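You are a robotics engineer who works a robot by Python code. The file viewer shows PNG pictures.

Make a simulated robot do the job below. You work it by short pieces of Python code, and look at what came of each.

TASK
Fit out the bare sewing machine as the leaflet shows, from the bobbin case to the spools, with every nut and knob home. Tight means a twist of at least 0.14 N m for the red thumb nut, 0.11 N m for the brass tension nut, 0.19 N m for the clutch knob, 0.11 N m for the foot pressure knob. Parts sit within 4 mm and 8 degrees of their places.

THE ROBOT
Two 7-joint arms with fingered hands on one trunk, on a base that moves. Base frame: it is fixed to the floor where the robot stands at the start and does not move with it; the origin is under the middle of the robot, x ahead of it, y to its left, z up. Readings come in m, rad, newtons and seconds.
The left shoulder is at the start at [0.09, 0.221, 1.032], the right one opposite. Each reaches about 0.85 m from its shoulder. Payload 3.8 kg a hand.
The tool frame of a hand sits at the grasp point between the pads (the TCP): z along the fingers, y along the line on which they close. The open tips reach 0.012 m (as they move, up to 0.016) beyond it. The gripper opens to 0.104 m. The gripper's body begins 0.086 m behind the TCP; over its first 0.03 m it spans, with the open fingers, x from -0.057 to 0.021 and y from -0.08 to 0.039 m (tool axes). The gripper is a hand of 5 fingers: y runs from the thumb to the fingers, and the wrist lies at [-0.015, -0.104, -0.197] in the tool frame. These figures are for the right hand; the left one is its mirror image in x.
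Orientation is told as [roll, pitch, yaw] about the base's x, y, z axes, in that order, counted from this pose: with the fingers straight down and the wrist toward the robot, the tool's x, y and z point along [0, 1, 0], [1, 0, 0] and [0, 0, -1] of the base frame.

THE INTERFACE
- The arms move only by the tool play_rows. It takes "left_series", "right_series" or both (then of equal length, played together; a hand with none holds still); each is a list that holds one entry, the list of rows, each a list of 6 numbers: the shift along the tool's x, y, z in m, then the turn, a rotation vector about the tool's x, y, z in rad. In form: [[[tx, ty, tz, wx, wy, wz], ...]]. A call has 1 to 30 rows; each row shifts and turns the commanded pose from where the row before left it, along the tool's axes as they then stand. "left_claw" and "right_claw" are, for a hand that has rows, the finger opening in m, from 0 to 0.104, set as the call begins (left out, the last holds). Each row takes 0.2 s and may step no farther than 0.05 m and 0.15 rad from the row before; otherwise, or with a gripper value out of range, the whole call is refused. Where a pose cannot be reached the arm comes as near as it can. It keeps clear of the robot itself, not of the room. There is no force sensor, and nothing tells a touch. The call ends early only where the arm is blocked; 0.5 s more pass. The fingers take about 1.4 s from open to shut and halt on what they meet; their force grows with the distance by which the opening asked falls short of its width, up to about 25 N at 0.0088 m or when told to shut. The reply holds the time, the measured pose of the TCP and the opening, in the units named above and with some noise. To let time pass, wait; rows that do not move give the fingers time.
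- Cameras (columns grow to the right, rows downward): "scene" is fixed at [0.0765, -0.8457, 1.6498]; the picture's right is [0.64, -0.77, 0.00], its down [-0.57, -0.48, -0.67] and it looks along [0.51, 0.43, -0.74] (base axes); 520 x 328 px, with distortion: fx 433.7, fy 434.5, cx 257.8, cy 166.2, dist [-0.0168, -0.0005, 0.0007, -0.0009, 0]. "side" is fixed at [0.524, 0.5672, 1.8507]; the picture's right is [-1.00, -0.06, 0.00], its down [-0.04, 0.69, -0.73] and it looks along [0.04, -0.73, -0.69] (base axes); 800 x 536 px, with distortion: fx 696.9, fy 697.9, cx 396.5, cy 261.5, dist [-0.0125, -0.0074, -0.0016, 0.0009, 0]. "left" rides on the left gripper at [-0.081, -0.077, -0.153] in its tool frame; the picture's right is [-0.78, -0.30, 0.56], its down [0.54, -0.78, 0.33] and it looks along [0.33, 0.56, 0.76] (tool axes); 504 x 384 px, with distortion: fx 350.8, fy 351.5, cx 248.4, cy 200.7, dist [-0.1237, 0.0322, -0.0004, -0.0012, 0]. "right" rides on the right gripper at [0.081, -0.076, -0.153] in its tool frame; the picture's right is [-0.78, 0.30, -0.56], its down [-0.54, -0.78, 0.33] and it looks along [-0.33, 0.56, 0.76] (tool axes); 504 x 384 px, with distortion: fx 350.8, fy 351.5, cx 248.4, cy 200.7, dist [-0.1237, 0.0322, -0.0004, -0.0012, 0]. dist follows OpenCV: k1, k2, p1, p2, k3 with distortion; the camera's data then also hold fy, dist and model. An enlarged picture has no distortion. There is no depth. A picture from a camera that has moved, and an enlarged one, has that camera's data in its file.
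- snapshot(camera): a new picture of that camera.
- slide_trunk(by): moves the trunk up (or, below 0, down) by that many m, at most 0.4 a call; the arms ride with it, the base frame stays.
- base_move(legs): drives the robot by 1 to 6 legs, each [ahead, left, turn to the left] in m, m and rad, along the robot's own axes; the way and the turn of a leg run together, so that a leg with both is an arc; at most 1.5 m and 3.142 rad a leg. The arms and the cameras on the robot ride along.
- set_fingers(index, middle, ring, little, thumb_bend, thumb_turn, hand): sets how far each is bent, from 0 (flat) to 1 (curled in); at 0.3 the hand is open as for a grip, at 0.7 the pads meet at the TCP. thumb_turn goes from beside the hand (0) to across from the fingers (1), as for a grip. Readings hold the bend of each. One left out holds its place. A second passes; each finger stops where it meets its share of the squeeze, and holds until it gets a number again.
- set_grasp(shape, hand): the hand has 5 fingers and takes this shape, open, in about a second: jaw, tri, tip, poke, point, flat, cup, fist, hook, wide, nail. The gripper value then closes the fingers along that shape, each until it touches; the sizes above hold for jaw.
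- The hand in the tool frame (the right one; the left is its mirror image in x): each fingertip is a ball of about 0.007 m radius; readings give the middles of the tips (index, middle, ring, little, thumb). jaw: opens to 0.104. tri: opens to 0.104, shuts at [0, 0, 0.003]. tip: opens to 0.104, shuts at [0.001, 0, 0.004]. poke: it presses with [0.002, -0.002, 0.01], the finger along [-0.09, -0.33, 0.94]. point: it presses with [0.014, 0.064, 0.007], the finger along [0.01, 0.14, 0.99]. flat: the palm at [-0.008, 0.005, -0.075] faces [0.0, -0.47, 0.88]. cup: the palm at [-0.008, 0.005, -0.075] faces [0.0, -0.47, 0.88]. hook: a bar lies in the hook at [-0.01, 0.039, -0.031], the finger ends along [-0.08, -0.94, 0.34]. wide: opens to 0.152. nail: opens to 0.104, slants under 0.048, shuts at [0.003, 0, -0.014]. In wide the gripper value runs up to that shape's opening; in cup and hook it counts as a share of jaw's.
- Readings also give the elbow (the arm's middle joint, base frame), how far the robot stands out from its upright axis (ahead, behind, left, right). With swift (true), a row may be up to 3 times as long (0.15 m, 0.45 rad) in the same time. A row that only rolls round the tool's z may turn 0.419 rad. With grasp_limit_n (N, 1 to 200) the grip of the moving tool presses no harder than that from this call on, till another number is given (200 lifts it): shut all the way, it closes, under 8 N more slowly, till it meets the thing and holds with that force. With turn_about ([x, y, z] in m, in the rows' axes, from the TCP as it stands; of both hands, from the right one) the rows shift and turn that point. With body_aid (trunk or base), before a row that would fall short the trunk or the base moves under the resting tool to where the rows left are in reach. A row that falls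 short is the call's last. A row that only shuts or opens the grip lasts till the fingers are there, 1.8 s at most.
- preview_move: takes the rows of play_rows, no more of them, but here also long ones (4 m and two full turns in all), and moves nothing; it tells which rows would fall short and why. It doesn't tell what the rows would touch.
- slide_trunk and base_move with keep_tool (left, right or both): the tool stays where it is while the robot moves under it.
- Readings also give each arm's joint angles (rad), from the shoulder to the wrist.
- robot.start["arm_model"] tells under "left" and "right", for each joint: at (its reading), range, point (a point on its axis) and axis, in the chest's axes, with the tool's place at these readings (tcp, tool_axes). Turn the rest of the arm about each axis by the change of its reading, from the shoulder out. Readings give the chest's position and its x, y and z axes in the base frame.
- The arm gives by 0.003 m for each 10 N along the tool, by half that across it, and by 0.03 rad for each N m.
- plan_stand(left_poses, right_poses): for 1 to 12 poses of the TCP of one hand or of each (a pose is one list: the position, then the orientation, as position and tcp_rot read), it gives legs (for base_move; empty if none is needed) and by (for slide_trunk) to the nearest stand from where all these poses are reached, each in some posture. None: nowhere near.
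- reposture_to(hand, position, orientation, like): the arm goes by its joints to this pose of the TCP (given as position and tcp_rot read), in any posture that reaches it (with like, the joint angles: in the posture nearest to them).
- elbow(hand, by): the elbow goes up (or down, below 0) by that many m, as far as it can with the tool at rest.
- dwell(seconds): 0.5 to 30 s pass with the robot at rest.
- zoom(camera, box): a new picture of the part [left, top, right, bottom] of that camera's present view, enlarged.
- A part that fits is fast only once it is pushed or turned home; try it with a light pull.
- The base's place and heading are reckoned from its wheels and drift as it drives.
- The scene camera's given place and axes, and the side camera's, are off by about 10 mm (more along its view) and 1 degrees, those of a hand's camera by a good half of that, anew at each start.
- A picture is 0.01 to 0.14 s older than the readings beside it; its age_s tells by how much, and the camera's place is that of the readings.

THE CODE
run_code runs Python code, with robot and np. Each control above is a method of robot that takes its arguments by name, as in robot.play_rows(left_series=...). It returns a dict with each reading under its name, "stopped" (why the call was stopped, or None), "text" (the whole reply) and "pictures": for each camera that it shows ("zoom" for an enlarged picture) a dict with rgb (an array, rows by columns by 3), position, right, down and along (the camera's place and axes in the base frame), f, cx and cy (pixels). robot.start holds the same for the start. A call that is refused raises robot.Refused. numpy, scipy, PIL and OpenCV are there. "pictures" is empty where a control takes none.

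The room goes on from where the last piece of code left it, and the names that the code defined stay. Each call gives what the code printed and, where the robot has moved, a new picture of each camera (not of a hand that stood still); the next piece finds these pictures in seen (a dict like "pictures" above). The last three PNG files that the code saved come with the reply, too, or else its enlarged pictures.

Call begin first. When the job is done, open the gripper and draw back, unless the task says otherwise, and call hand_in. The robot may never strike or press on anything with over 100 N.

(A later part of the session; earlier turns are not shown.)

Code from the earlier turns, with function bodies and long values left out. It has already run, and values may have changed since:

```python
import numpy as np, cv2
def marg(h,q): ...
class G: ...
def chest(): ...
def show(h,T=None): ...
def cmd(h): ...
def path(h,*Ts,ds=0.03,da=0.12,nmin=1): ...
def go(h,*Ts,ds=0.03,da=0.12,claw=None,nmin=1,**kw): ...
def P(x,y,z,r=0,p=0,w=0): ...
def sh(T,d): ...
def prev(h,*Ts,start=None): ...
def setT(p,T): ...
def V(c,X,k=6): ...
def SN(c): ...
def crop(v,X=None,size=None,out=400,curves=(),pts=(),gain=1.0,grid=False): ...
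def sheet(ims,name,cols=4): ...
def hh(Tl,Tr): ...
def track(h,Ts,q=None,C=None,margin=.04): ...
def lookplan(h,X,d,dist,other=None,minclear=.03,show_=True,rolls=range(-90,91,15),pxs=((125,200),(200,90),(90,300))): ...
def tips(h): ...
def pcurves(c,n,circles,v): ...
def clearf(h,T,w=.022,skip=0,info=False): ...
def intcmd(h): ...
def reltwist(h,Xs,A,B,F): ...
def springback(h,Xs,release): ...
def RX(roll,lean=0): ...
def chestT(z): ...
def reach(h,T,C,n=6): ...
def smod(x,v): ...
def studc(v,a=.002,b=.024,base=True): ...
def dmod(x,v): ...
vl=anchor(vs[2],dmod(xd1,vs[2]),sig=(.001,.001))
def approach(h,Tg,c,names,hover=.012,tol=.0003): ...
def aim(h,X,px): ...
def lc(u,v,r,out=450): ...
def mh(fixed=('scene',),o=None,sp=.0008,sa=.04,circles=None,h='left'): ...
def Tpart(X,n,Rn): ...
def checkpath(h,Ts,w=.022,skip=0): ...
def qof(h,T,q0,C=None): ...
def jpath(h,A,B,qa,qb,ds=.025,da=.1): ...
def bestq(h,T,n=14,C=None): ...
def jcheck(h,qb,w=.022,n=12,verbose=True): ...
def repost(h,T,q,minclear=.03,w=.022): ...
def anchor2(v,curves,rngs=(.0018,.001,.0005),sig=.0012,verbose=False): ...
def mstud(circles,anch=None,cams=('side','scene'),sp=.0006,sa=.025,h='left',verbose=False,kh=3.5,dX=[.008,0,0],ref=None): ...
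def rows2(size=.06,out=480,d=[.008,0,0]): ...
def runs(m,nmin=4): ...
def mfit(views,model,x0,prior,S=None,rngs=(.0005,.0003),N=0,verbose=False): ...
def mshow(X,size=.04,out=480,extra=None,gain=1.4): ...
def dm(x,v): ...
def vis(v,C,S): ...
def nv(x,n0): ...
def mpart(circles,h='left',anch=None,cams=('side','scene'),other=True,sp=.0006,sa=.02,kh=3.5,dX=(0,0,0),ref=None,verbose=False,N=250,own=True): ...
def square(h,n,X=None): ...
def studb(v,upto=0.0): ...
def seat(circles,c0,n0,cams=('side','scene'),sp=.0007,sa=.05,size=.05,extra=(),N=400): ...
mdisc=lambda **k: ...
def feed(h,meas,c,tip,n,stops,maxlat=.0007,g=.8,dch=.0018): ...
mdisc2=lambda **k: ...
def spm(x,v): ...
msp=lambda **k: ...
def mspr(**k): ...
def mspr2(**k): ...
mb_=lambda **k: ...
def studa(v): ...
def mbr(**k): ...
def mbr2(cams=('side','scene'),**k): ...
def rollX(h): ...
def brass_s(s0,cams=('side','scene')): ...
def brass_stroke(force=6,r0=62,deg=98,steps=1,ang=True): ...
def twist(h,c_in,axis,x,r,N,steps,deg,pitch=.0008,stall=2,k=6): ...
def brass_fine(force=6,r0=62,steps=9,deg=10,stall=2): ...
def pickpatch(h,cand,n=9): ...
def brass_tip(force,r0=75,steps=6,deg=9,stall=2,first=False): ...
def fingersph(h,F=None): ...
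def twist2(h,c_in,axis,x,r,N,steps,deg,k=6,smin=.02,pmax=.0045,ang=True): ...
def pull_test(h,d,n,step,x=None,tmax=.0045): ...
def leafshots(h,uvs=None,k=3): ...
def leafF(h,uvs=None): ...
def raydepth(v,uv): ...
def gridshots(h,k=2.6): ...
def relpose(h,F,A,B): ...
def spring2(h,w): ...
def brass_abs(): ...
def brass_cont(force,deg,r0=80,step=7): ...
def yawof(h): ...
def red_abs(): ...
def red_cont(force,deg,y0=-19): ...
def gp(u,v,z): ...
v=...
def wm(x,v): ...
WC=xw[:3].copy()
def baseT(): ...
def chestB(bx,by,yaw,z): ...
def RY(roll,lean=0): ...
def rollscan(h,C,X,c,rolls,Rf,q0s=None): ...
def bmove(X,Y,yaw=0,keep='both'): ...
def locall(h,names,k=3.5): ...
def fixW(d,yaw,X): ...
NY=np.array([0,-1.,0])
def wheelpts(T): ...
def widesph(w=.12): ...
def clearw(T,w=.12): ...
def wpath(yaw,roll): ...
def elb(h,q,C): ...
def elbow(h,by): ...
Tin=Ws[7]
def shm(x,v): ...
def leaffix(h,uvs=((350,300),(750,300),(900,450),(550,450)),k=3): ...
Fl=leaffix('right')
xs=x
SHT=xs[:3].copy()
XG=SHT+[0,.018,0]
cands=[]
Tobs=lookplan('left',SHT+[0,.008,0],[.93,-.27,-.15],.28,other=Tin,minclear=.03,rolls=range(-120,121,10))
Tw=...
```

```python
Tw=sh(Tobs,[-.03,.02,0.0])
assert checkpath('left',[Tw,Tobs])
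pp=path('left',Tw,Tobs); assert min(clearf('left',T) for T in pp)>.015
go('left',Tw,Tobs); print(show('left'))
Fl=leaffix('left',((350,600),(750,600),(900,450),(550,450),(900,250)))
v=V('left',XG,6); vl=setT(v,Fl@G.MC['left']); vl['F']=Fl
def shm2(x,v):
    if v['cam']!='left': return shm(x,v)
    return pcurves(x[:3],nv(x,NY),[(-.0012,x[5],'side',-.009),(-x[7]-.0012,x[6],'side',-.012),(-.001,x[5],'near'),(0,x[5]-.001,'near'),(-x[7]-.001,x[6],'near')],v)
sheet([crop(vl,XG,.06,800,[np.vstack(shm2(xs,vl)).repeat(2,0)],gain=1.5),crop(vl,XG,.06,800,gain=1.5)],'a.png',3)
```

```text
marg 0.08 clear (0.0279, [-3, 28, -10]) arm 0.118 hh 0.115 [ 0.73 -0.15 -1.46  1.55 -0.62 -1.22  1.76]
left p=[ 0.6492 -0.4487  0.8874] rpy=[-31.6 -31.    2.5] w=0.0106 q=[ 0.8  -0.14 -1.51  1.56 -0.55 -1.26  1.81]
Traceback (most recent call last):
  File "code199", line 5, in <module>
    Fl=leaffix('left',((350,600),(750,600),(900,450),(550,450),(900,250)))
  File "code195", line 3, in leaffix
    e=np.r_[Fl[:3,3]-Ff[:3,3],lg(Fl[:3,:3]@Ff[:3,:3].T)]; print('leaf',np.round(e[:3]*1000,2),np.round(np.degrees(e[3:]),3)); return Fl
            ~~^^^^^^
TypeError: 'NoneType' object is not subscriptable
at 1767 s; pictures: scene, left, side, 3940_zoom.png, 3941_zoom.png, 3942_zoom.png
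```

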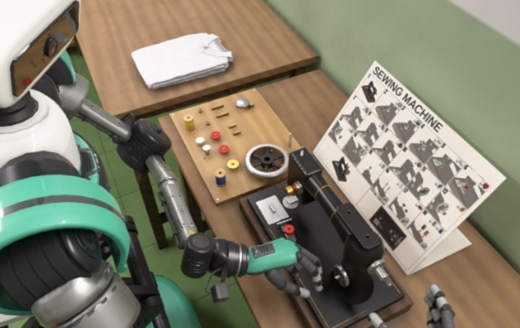

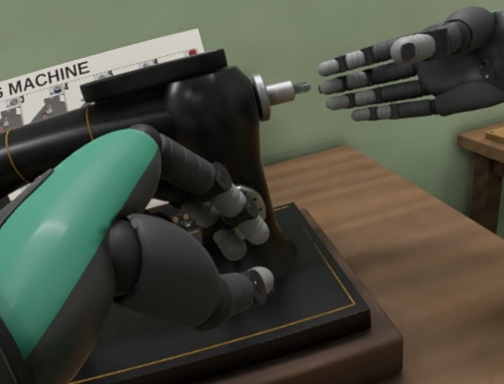

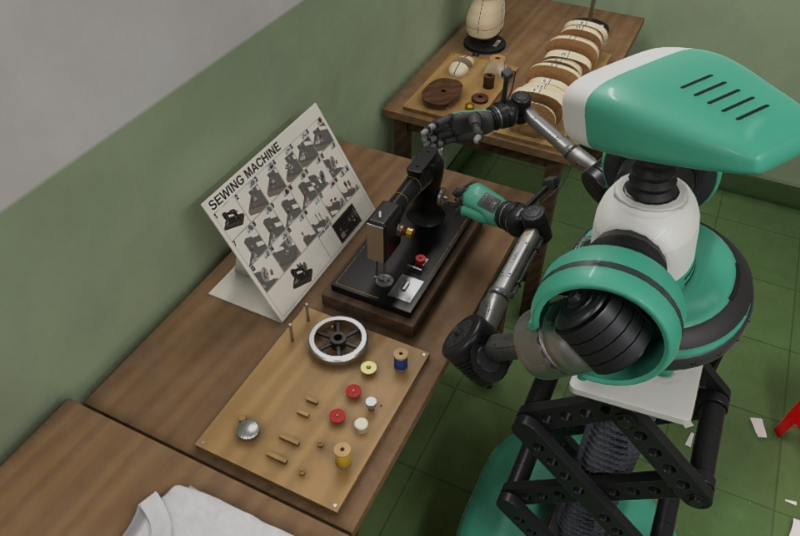

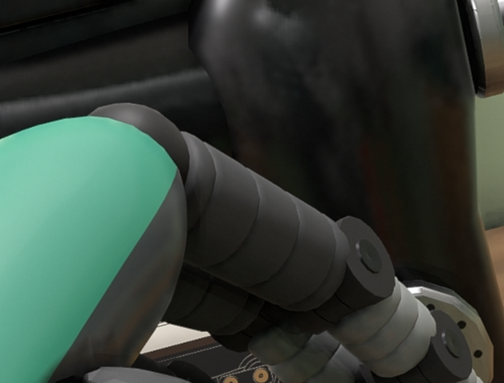

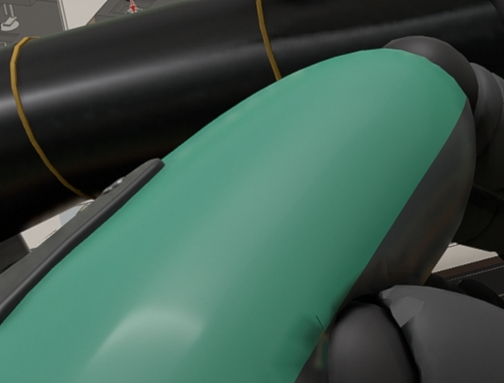

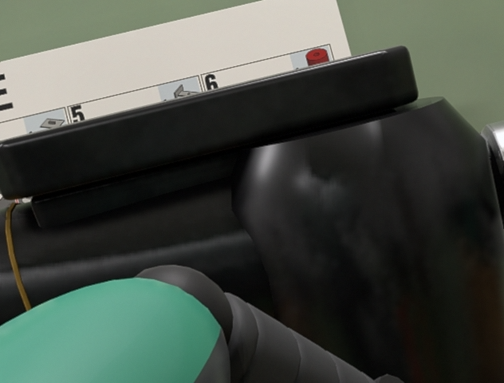

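View /workdir/runs/start0/leaflet.png

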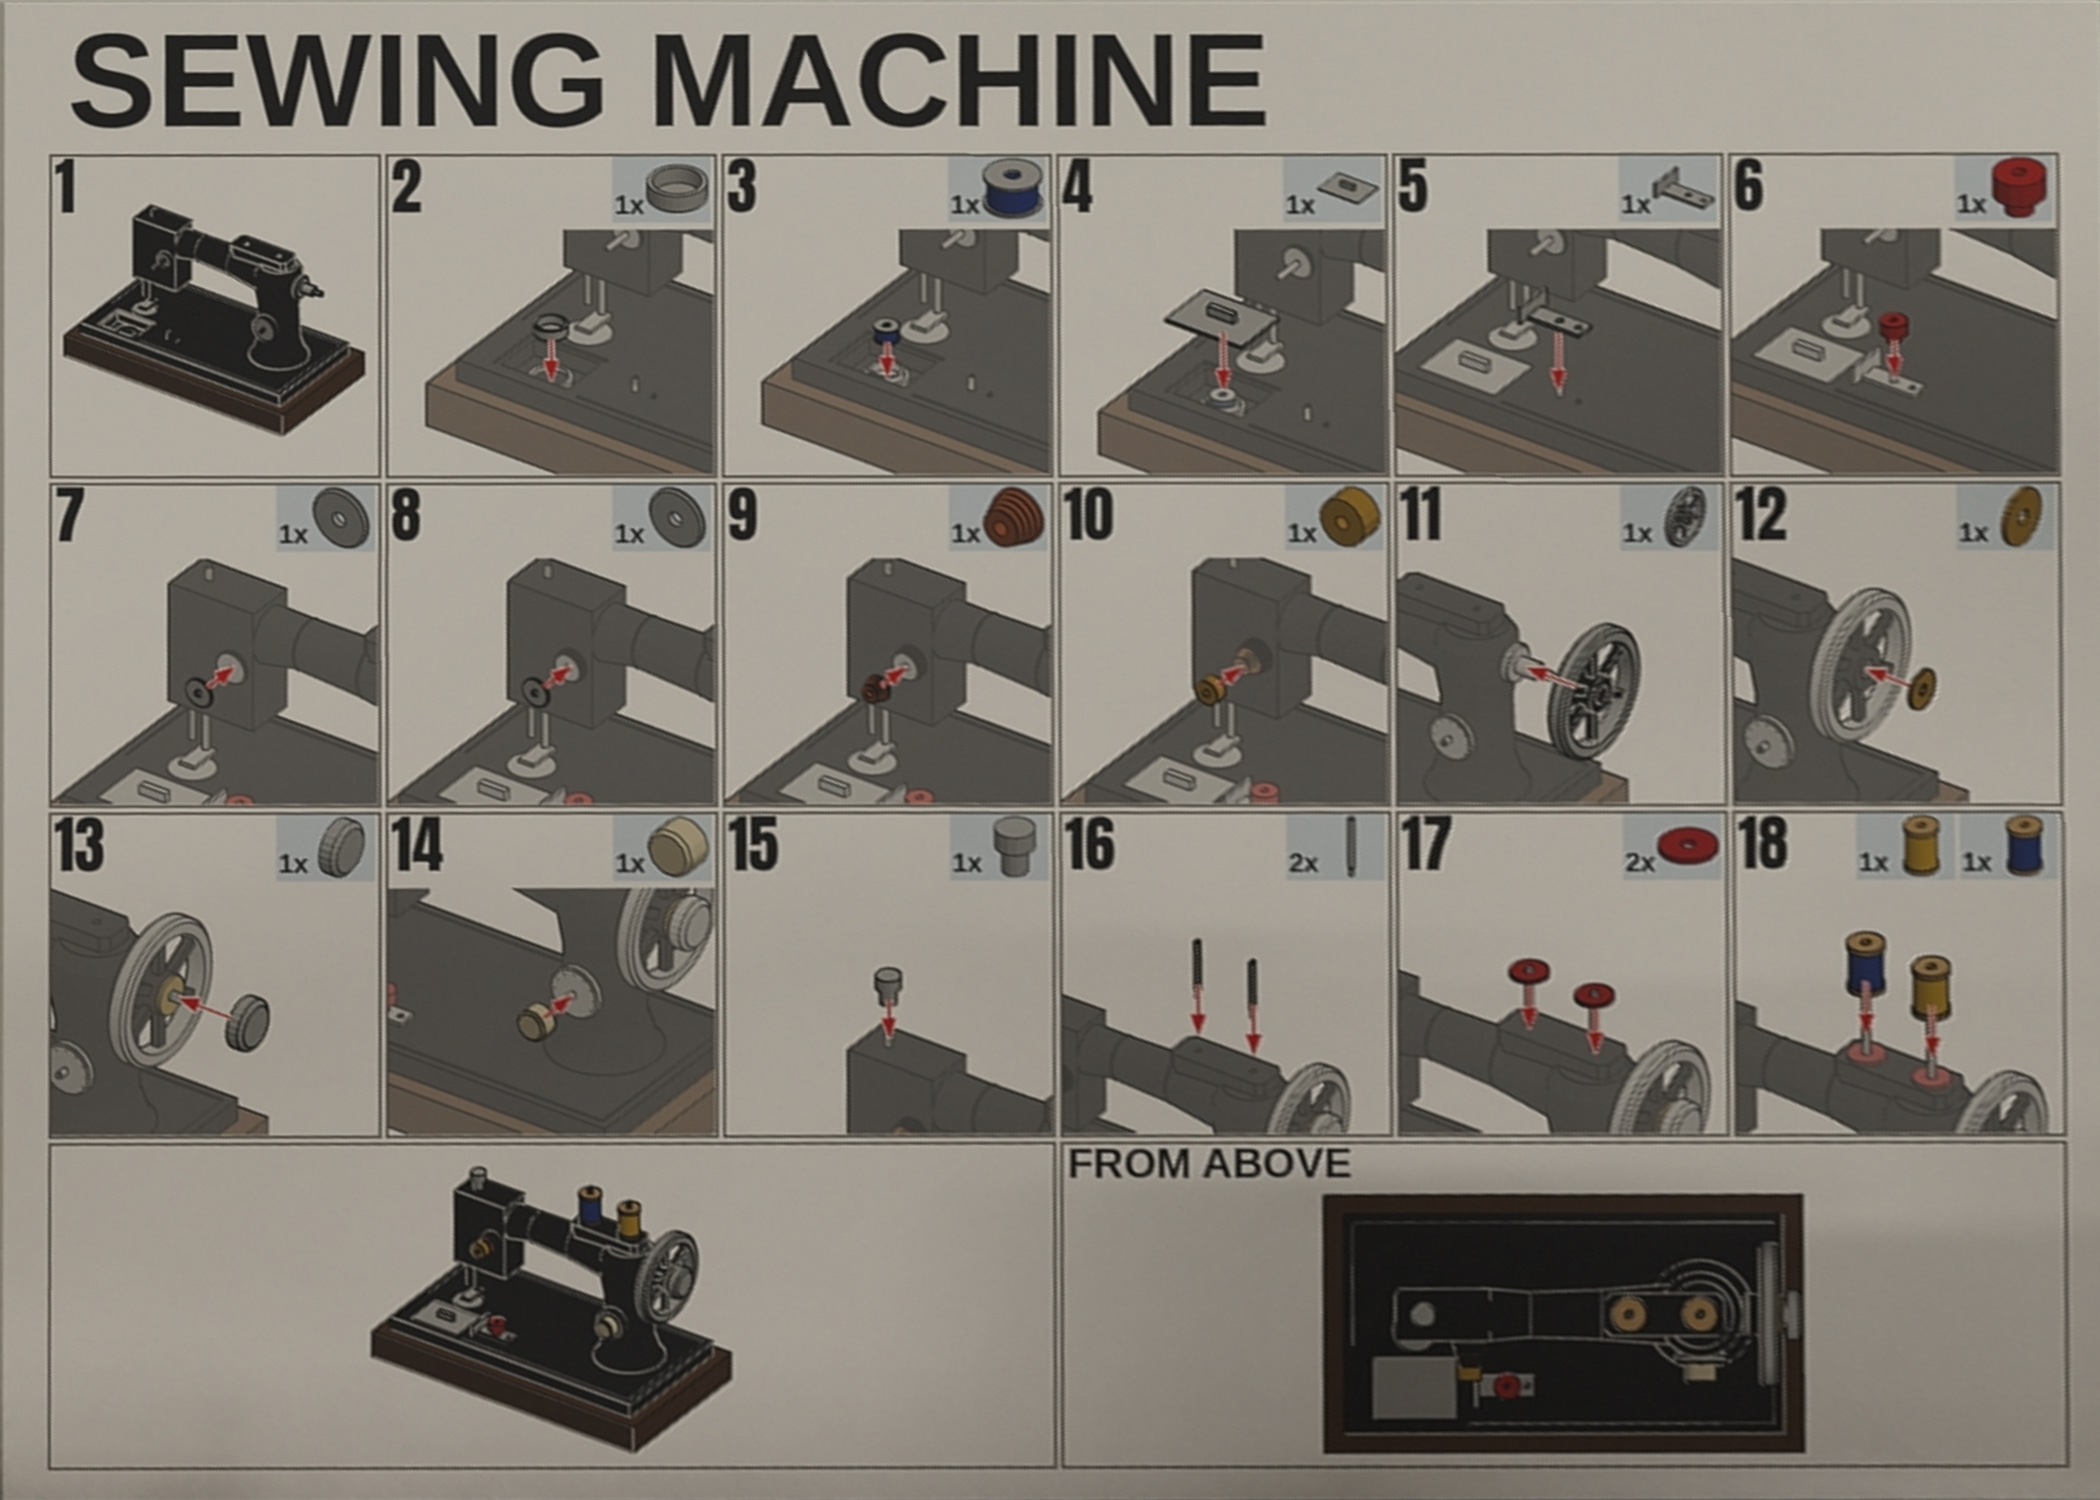

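```python
import time, inspect
import os,ast,glob,re
print(os.getcwd()); print(sorted(os.listdir('.'))[:200])
SRC={}
def reindex():
    fs=sorted(glob.glob('/workdir/runs/start0/lib*.py'),key=lambda s:int(re.findall(r'lib(\d+)',s)[0]) if re.findall(r'lib(\d+)',s) else 0)
    for fn in fs:
        t=open(fn).read()
        try: tr=ast.parse(t)
        except Exception as e: print(fn,e); continue
        for n in tr.body:
            if isinstance(n,(ast.FunctionDef,ast.ClassDef)): SRC[n.name]=ast.get_source_segment(t,n)
reindex()
print(len(SRC),' '.join(SRC))
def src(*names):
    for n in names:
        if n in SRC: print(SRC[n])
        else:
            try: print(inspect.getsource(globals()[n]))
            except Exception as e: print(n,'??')
```

```text
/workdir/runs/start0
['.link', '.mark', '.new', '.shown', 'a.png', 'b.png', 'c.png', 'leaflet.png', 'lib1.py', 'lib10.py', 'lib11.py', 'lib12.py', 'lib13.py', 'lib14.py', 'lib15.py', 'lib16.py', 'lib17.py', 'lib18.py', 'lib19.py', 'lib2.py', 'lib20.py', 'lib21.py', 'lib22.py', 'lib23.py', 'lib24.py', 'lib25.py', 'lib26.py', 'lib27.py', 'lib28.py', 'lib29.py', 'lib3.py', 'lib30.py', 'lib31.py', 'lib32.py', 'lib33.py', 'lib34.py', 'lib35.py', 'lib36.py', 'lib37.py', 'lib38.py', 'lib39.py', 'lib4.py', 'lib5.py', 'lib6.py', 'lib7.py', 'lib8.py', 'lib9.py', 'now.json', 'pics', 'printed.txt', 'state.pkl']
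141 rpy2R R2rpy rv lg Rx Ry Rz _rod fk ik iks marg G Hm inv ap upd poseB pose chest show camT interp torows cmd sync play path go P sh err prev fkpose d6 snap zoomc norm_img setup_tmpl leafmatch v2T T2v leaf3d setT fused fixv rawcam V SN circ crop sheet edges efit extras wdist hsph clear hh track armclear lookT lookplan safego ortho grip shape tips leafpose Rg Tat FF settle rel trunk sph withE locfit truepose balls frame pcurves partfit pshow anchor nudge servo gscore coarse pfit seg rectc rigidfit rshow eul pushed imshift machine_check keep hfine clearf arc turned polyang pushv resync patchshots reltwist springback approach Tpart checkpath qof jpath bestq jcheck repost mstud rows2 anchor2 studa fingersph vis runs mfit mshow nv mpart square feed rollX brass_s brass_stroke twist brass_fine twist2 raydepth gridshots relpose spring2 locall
at 1767 s; pictures: none, as the robot has not moved
```

```python
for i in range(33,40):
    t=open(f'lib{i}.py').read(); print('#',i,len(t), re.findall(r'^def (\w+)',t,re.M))
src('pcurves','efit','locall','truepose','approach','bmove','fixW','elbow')
print(np.round(np.array(G.box).reshape(-1,6),3).tolist())
```

```text
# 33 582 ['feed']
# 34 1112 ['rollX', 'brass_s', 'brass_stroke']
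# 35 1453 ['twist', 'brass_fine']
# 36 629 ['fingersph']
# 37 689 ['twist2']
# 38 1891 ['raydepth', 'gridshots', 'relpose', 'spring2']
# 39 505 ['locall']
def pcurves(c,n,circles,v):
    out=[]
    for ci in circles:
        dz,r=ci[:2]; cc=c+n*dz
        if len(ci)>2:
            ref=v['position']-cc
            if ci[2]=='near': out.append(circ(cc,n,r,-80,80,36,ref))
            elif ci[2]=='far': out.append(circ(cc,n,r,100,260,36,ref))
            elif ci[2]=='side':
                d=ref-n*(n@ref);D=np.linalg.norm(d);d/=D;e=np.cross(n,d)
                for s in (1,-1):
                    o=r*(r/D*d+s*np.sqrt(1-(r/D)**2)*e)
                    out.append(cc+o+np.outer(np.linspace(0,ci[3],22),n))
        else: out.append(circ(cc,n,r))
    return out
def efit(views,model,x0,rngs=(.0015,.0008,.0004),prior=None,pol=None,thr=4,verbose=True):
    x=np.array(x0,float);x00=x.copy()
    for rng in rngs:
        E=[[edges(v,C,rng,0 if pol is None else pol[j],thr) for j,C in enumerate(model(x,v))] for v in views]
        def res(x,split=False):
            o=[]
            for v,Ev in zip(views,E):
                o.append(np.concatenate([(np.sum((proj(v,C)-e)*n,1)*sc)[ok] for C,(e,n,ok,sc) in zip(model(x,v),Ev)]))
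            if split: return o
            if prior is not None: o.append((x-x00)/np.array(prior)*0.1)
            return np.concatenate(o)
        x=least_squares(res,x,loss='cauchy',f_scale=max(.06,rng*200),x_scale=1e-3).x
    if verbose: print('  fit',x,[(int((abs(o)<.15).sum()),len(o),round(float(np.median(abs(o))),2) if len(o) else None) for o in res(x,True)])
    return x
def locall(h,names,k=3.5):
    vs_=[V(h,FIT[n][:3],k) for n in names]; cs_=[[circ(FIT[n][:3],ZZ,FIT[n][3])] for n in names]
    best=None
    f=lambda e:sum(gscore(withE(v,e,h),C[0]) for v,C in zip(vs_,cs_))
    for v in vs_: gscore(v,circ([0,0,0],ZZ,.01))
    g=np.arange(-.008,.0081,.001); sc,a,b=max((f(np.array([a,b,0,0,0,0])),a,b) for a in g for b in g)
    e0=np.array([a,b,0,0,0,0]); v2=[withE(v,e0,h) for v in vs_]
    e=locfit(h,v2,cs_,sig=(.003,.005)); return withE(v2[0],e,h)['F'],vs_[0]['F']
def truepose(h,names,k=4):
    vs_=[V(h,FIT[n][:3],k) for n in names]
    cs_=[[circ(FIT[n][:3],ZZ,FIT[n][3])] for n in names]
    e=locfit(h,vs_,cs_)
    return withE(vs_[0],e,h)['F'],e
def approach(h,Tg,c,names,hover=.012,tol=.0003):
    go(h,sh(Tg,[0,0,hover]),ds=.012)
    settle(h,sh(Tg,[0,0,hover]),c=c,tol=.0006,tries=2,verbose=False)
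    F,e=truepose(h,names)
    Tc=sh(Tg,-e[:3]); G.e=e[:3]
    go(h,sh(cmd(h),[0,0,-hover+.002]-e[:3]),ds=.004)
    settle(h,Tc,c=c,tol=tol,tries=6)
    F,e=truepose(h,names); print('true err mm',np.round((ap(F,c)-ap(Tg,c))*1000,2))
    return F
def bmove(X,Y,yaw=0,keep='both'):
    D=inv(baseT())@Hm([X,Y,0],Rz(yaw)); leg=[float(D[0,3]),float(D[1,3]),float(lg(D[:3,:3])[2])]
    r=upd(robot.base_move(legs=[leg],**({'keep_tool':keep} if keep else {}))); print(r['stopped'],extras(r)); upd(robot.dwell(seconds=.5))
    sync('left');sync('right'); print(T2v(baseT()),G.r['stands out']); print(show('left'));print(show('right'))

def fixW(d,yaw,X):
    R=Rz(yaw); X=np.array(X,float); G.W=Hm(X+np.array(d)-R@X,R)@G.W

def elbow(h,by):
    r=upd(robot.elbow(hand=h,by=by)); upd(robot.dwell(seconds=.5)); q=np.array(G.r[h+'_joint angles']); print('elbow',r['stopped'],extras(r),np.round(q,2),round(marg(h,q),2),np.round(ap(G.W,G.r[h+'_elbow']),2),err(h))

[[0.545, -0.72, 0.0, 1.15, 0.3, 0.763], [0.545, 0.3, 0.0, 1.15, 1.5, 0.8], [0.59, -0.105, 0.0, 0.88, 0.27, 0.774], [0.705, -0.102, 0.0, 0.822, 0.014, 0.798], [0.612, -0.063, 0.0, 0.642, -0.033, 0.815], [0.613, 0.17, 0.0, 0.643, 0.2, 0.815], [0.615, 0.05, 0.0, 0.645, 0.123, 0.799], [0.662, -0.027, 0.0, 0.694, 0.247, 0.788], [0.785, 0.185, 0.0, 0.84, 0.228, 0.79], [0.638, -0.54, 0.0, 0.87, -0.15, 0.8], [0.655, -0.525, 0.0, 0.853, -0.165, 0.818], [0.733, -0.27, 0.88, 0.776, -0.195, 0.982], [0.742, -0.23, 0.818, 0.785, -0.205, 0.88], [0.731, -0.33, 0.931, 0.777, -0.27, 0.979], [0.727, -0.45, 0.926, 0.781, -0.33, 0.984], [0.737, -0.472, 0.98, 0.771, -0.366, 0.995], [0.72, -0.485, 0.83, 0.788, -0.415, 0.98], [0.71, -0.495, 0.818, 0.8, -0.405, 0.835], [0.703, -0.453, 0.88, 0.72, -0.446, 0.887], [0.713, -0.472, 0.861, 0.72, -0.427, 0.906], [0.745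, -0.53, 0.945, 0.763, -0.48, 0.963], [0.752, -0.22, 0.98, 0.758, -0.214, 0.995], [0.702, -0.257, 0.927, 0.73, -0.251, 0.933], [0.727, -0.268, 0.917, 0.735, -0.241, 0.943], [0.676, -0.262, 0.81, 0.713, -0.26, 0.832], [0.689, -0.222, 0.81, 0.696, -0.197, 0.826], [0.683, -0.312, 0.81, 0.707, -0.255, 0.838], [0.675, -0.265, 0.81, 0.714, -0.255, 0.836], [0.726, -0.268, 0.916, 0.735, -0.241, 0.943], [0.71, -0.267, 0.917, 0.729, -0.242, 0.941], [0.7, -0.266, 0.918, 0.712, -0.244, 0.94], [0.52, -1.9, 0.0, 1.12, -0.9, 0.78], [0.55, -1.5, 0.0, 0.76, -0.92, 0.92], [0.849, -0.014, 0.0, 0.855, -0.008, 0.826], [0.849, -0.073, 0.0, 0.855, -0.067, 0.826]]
at 1767 s; pictures: none, as the robot has not moved
```

```python
Xs=SHT-NY*.014
vs=[V('left',Xs,4),V('right',Xs,4),V('side',Xs),V('scene',Xs)]
ims=[crop(v,Xs,.08,480,[np.repeat(np.vstack(shm(xs,v)),2,0)],gain=1.4) for v in vs]+[crop(v,Xs,.08,480,gain=1.4) for v in vs]
sheet(ims,'a.png')
sheet([crop(SN(c),out=800) for c in ('left','right','side','scene')],'b.png',2)
print(show('left'));print(show('right'))
```

```text
left p=[ 0.6492 -0.4487  0.8874] rpy=[-31.6 -31.    2.5] w=0.0106 q=[ 0.8  -0.14 -1.51  1.56 -0.55 -1.26  1.81]
right p=[ 0.7523 -0.5665  0.9599] rpy=[89.8 10.  -0.1] w=0.1202 q=[ 0.44  0.66  0.38  1.07  1.9  -1.53  0.23]
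at 1767 s; pictures: a.png, b.png
```

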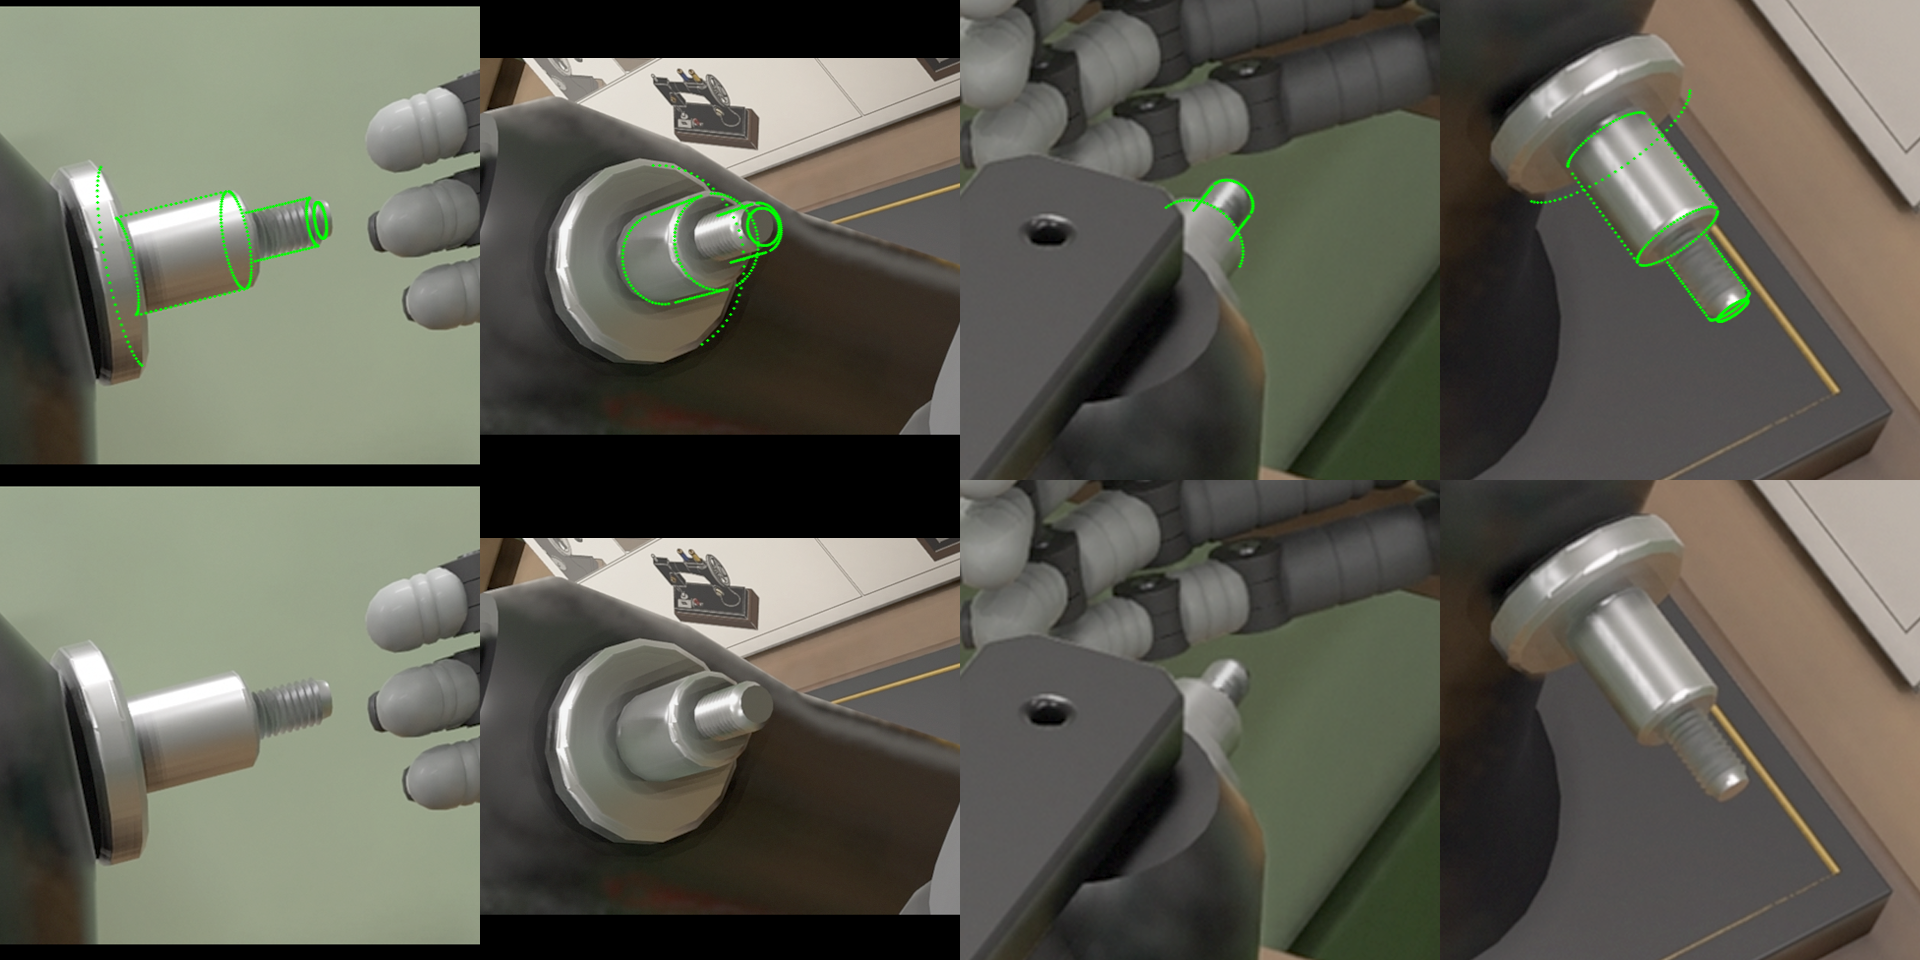

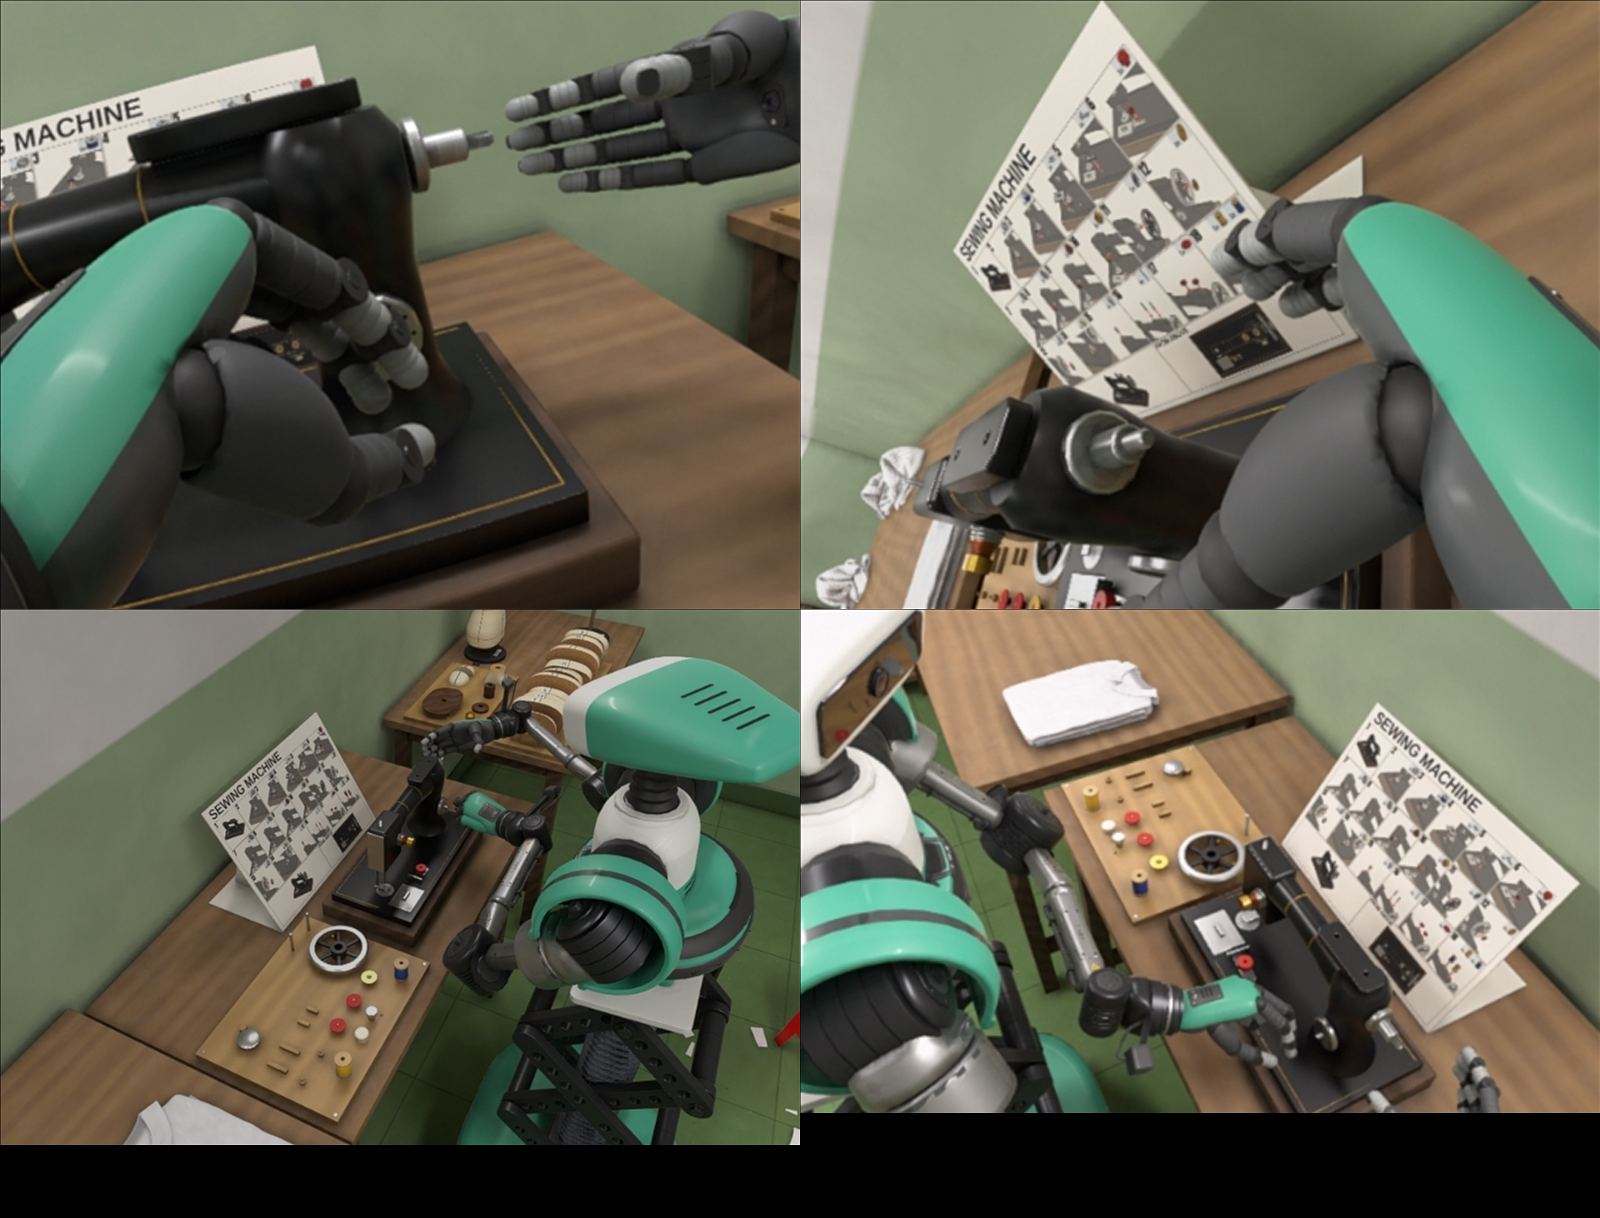

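```python
def shm3(x,v):
    n=nv(x,NY); c=x[:3]; rt,rs,l1,l2,rc=x[5:10]
    if v['cam']=='side': cs=[(-.0012,rt,'side',-.008),(-.001,rt,'near'),(-l1-.001,rs,'near')]
    else: cs=[(-.0012,rt-.0002,'side',-.011),(-l1-.0012,rs,'side',-.018),(-.001,rt,'far'),(0,rt-.001),(-l1-.001,rs,'near'),(-l2,rs,'near'),(-l1-.001,rs,'far'),(-l2-.001,rc,'side',-.004),(-l2-.001,rc,'far'),(-l2-.001,rc,'near')]
    return pcurves(c,n,cs,v)
x0=np.r_[SHT,0,0,.004,.008,.0138,.036,.0195]
vl=anchor2(vs[0],shm3(x0,vs[0]),verbose=True); vr=anchor2(vs[1],shm3(x0,vs[1]),verbose=True)
for nm,vv in (('left',[vl]),('right',[vr]),('scene',[vs[3]]),('all',[vl,vr,vs[2],vs[3]])):
    x=mfit(vv,shm3,x0,[.0005]*3+[.0002]*2+[.0002,.0002,.0008,.001,.001],N=300,verbose=True); print(nm,np.round(x*1000,2))
sheet(mshow(Xs,.07,480)+[crop(v,Xs,.07,480,gain=1.4) for v in vs],'a.png')
```

```text
anch left [ 0.22  0.98 -0.13] 128 270
  anch right [-0.2  -0.44 -1.05] 210 291
  fit [ 0.7543 -0.5293  0.9515  0.0001 -0.0001  0.0039  0.0078  0.014   0.0354  0.0178] [(236, 329, 0.07)]
left [ 754.3  -529.26  951.46    0.07   -0.06    3.86    7.83   13.96   35.39   17.77]
  fit [ 0.7543 -0.5294  0.9515  0.     -0.0001  0.004   0.008   0.0139  0.0346  0.018 ] [(261, 363, 0.05)]
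right [ 754.27 -529.42  951.53    0.01   -0.11    3.97    7.96   13.94   34.57   17.96]
  fit [ 0.7547 -0.5291  0.951   0.     -0.0003  0.004   0.008   0.0138  0.0362  0.0179] [(252, 358, 0.06)]
scene [ 754.7  -529.13  950.95    0.04   -0.33    4.03    8.04   13.79   36.23   17.87]
  fit [ 0.7544 -0.5293  0.9515 -0.     -0.0001  0.004   0.0079  0.0138  0.0363  0.0178] [(232, 326, 0.08), (251, 368, 0.1), (32, 106, 0.32), (195, 357, 0.12)]
all [ 754.37 -529.28  951.48   -0.02   -0.05    3.96    7.93   13.85   36.33   17.81]
at 1767 s; pictures: a.png
```

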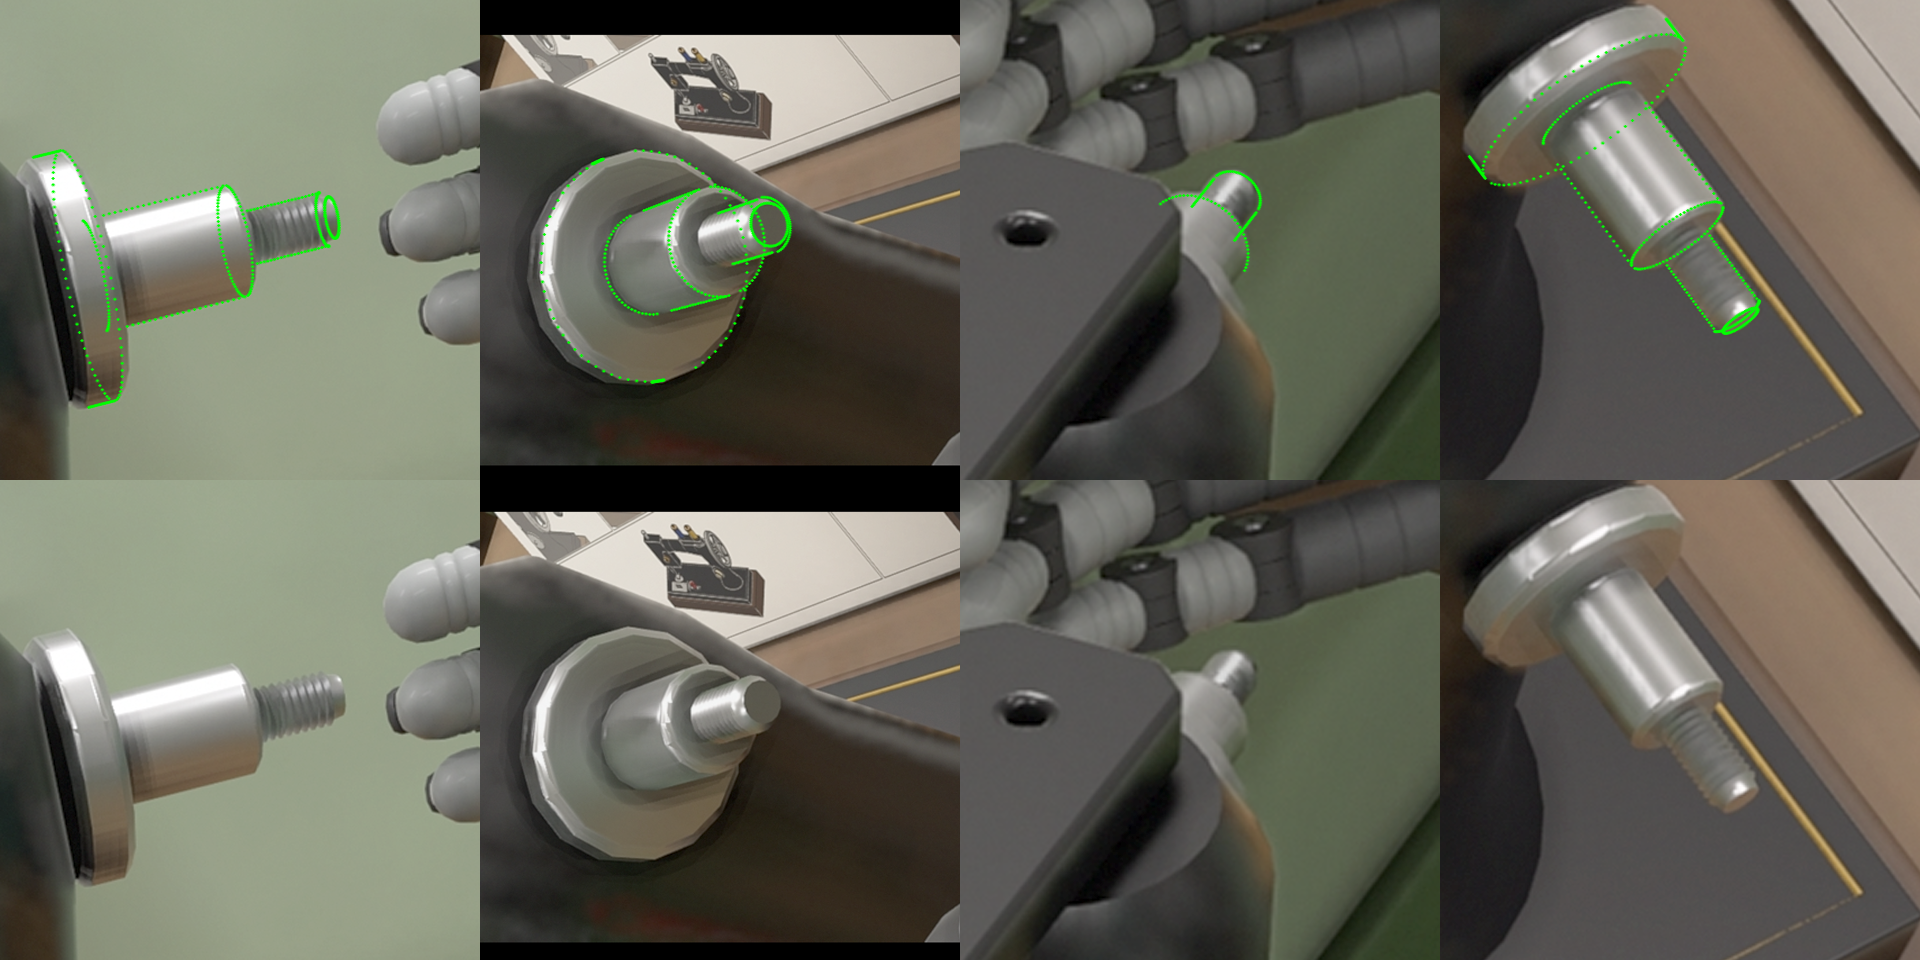

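```python
xs3=np.r_[SHT,0,0,.004,.008,.0139,.0348,.018]
Lpark=P(.70,.22,.93,0,0,-30)
rt=[sh(Tobs,[-.03,.02,0]),Lpark]
checkpath('left',rt,w=.012)
print(prev('left',*path('left',*rt,ds=.05,da=.15)))
pp=path('left',*rt)
print([round(clearf('left',T,.012),3) for T in pp])
```

```text
marg 0.08 clear (0.03, [9, 31, -33]) arm 0.122 hh 0.132 [ 1.22  1.64 -1.23  1.92  1.74 -0.81 -0.31]
every row is in reach
left fingertips at the last pose, as now bent (base frame): [[0.733, -0.079, 0.925], [0.746, -0.069, 0.925], [0.747, -0.043, 0.984], [0.755, -0.036, 0.99], [0.723, -0.053, 0.926]]
[0.047, 0.064, 0.068, 0.06, 0.041, 0.033, 0.03, 0.03, 0.033, 0.049, 0.058, 0.071, 0.088, 0.082, 0.085, 0.09, 0.102, 0.108, 0.111, 0.114, 0.107, 0.106, 0.109, 0.115]
at 1767 s; pictures: scene, side
```

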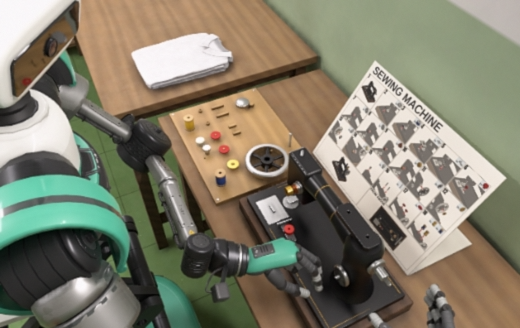

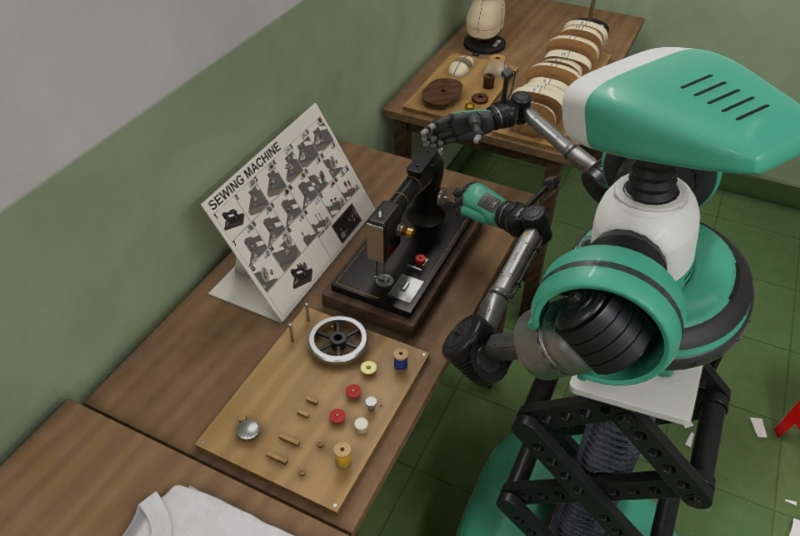

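```python
go('left',*rt,ds=.03,da=.12); print(show('left'))
Ws=wpath(55,10)
back=[Ws[5],Ws[4],Ws[3],Ws[2],Ws[1]]
pp=path('right',*back); qs=track('right',pp)
print(None if qs is None else [round(marg('right',q),2) for q in qs]); print([clearw(T,.13)[0] for T in pp]); print([round(hh(cmd('left'),T),2) for T in pp])
for i in range(len(back)): print(prev('right',*back[:i+1])[:200])
```

```text
left p=[0.7006 0.2186 0.9292] rpy=[  0.1   0.2 -30. ] w=0.0106 q=[ 1.14  1.63 -1.16  1.93  1.74 -0.81 -0.3 ]
[np.float64(0.47), np.float64(0.45), np.float64(0.47), np.float64(0.49), np.float64(0.5), np.float64(0.51), np.float64(0.52), np.float64(0.56), np.float64(0.59), np.float64(0.62), np.float64(0.58), np.float64(0.51), np.float64(0.45), np.float64(0.4), np.float64(0.4), np.float64(0.4), np.float64(0.42), np.float64(0.45), np.float64(0.45), np.float64(0.44), np.float64(0.42), np.float64(0.42), np.float64(0.42), np.float64(0.42), np.float64(0.49), np.float64(0.56), np.float64(0.59), np.float64(0.59), np.float64(0.58), np.float64(0.57)]
[0.0672, 0.0734, 0.0725, 0.0749, 0.0804, 0.0887, 0.0992, 0.0854, 0.0724, 0.0646, 0.0654, 0.0666, 0.0678, 0.0694, 0.0762, 0.0808, 0.0767, 0.0729, 0.0769, 0.0837, 0.0917, 0.0974, 0.1086, 0.1239, 0.1075, 0.0961, 0.0912, 0.0865, 0.0764, 0.061]
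[np.float64(0.73), np.float64(0.74), np.float64(0.73), np.float64(0.73), np.float64(0.72), np.float64(0.71), np.float64(0.71), np.float64(0.68), np.float64(0.65), np.float64(0.62), np.float64(0.59), np.float64(0.56), np.float64(0.53), np.float64(0.5), np.float64(0.47), np.float64(0.44), np.float64(0.41), np.float64(0.38), np.float64(0.35), np.float64(0.32), np.float64(0.29), np.float64(0.26), np.float64(0.24), np.float64(0.21), np.float64(0.2), np.float64(0.18), np.float64(0.18), np.float64(0.17), np.float64(0.17), np.float64(0.17)]
every row is in reach
right fingertips at the last pose, as now bent (base frame): [[0.541, -0.855, 0.999], [0.538, -0.853, 0.982], [0.535, -0.855, 0.967], [0.522, -0.872, 0.951], [0.417, -0.805, 1.01
every row is in reach
right fingertips at the last pose, as now bent (base frame): [[0.54, -0.817, 1.076], [0.537, -0.824, 1.061], [0.534, -0.834, 1.048], [0.522, -0.857, 1.045], [0.415, -0.77, 1.072]
every row is in reach
right fingertips at the last pose, as now bent (base frame): [[0.612, -0.606, 1.073], [0.61, -0.621, 1.065], [0.607, -0.637, 1.061], [0.598, -0.659, 1.073], [0.481, -0.582, 1.062
every row is in reach
right fingertips at the last pose, as now bent (base frame): [[0.714, -0.304, 1.053], [0.719, -0.321, 1.052], [0.725, -0.335, 1.055], [0.727, -0.352, 1.076], [0.588, -0.351, 1.05
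every row is in reach
right fingertips at the last pose, as now bent (base frame): [[0.741, -0.287, 0.89], [0.75, -0.302, 0.889], [0.76, -0.314, 0.892], [0.766, -0.33, 0.913], [0.632, -0.365, 0.891]]
at 1772 s; pictures: scene, left, side
```

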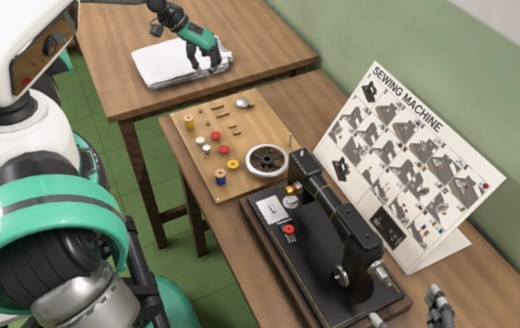

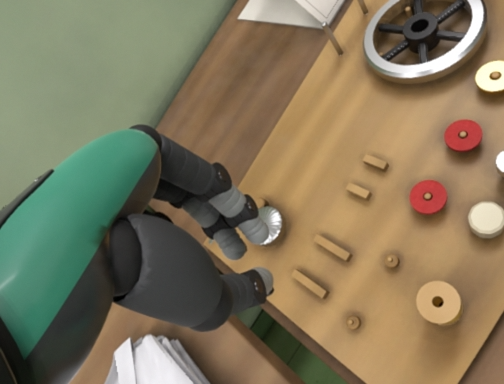

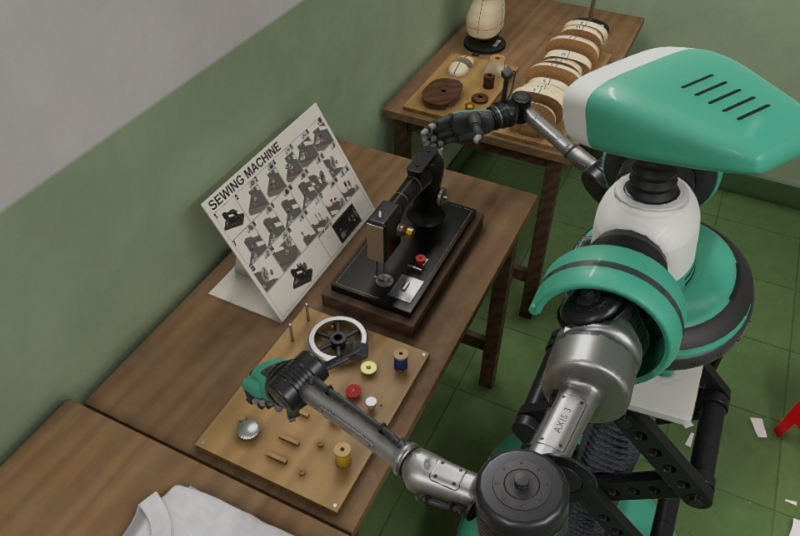

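```python
T=aim('left',WC,(380,130)); print(clearf('left',T,.012,info=True)); go('left',T)
go('right',Ws[5],Ws[4],Ws[3],Ws[2],Ws[1],claw=.132); print(show('right')); print(tips('right'))
print(hh(cmd('left'),cmd('right')))
```

```text
(0.1169, [0, -13, 4])
right p=[ 0.7601 -0.0385  0.8888] rpy=[ 0.2 -0.2 55.2] w=0.1313 q=[ 1.14  0.18 -1.12  1.47  0.9  -1.16  0.13]
[[6.2, 71.6, -6.3], [-11.0, 73.0, -5.1], [-27.5, 74.4, -7.6], [-44.7, 70.2, -29.1], [0.1, -73.8, -5.8]]
0.12631107811612352
at 1780 s; pictures: scene, right, left, side
```

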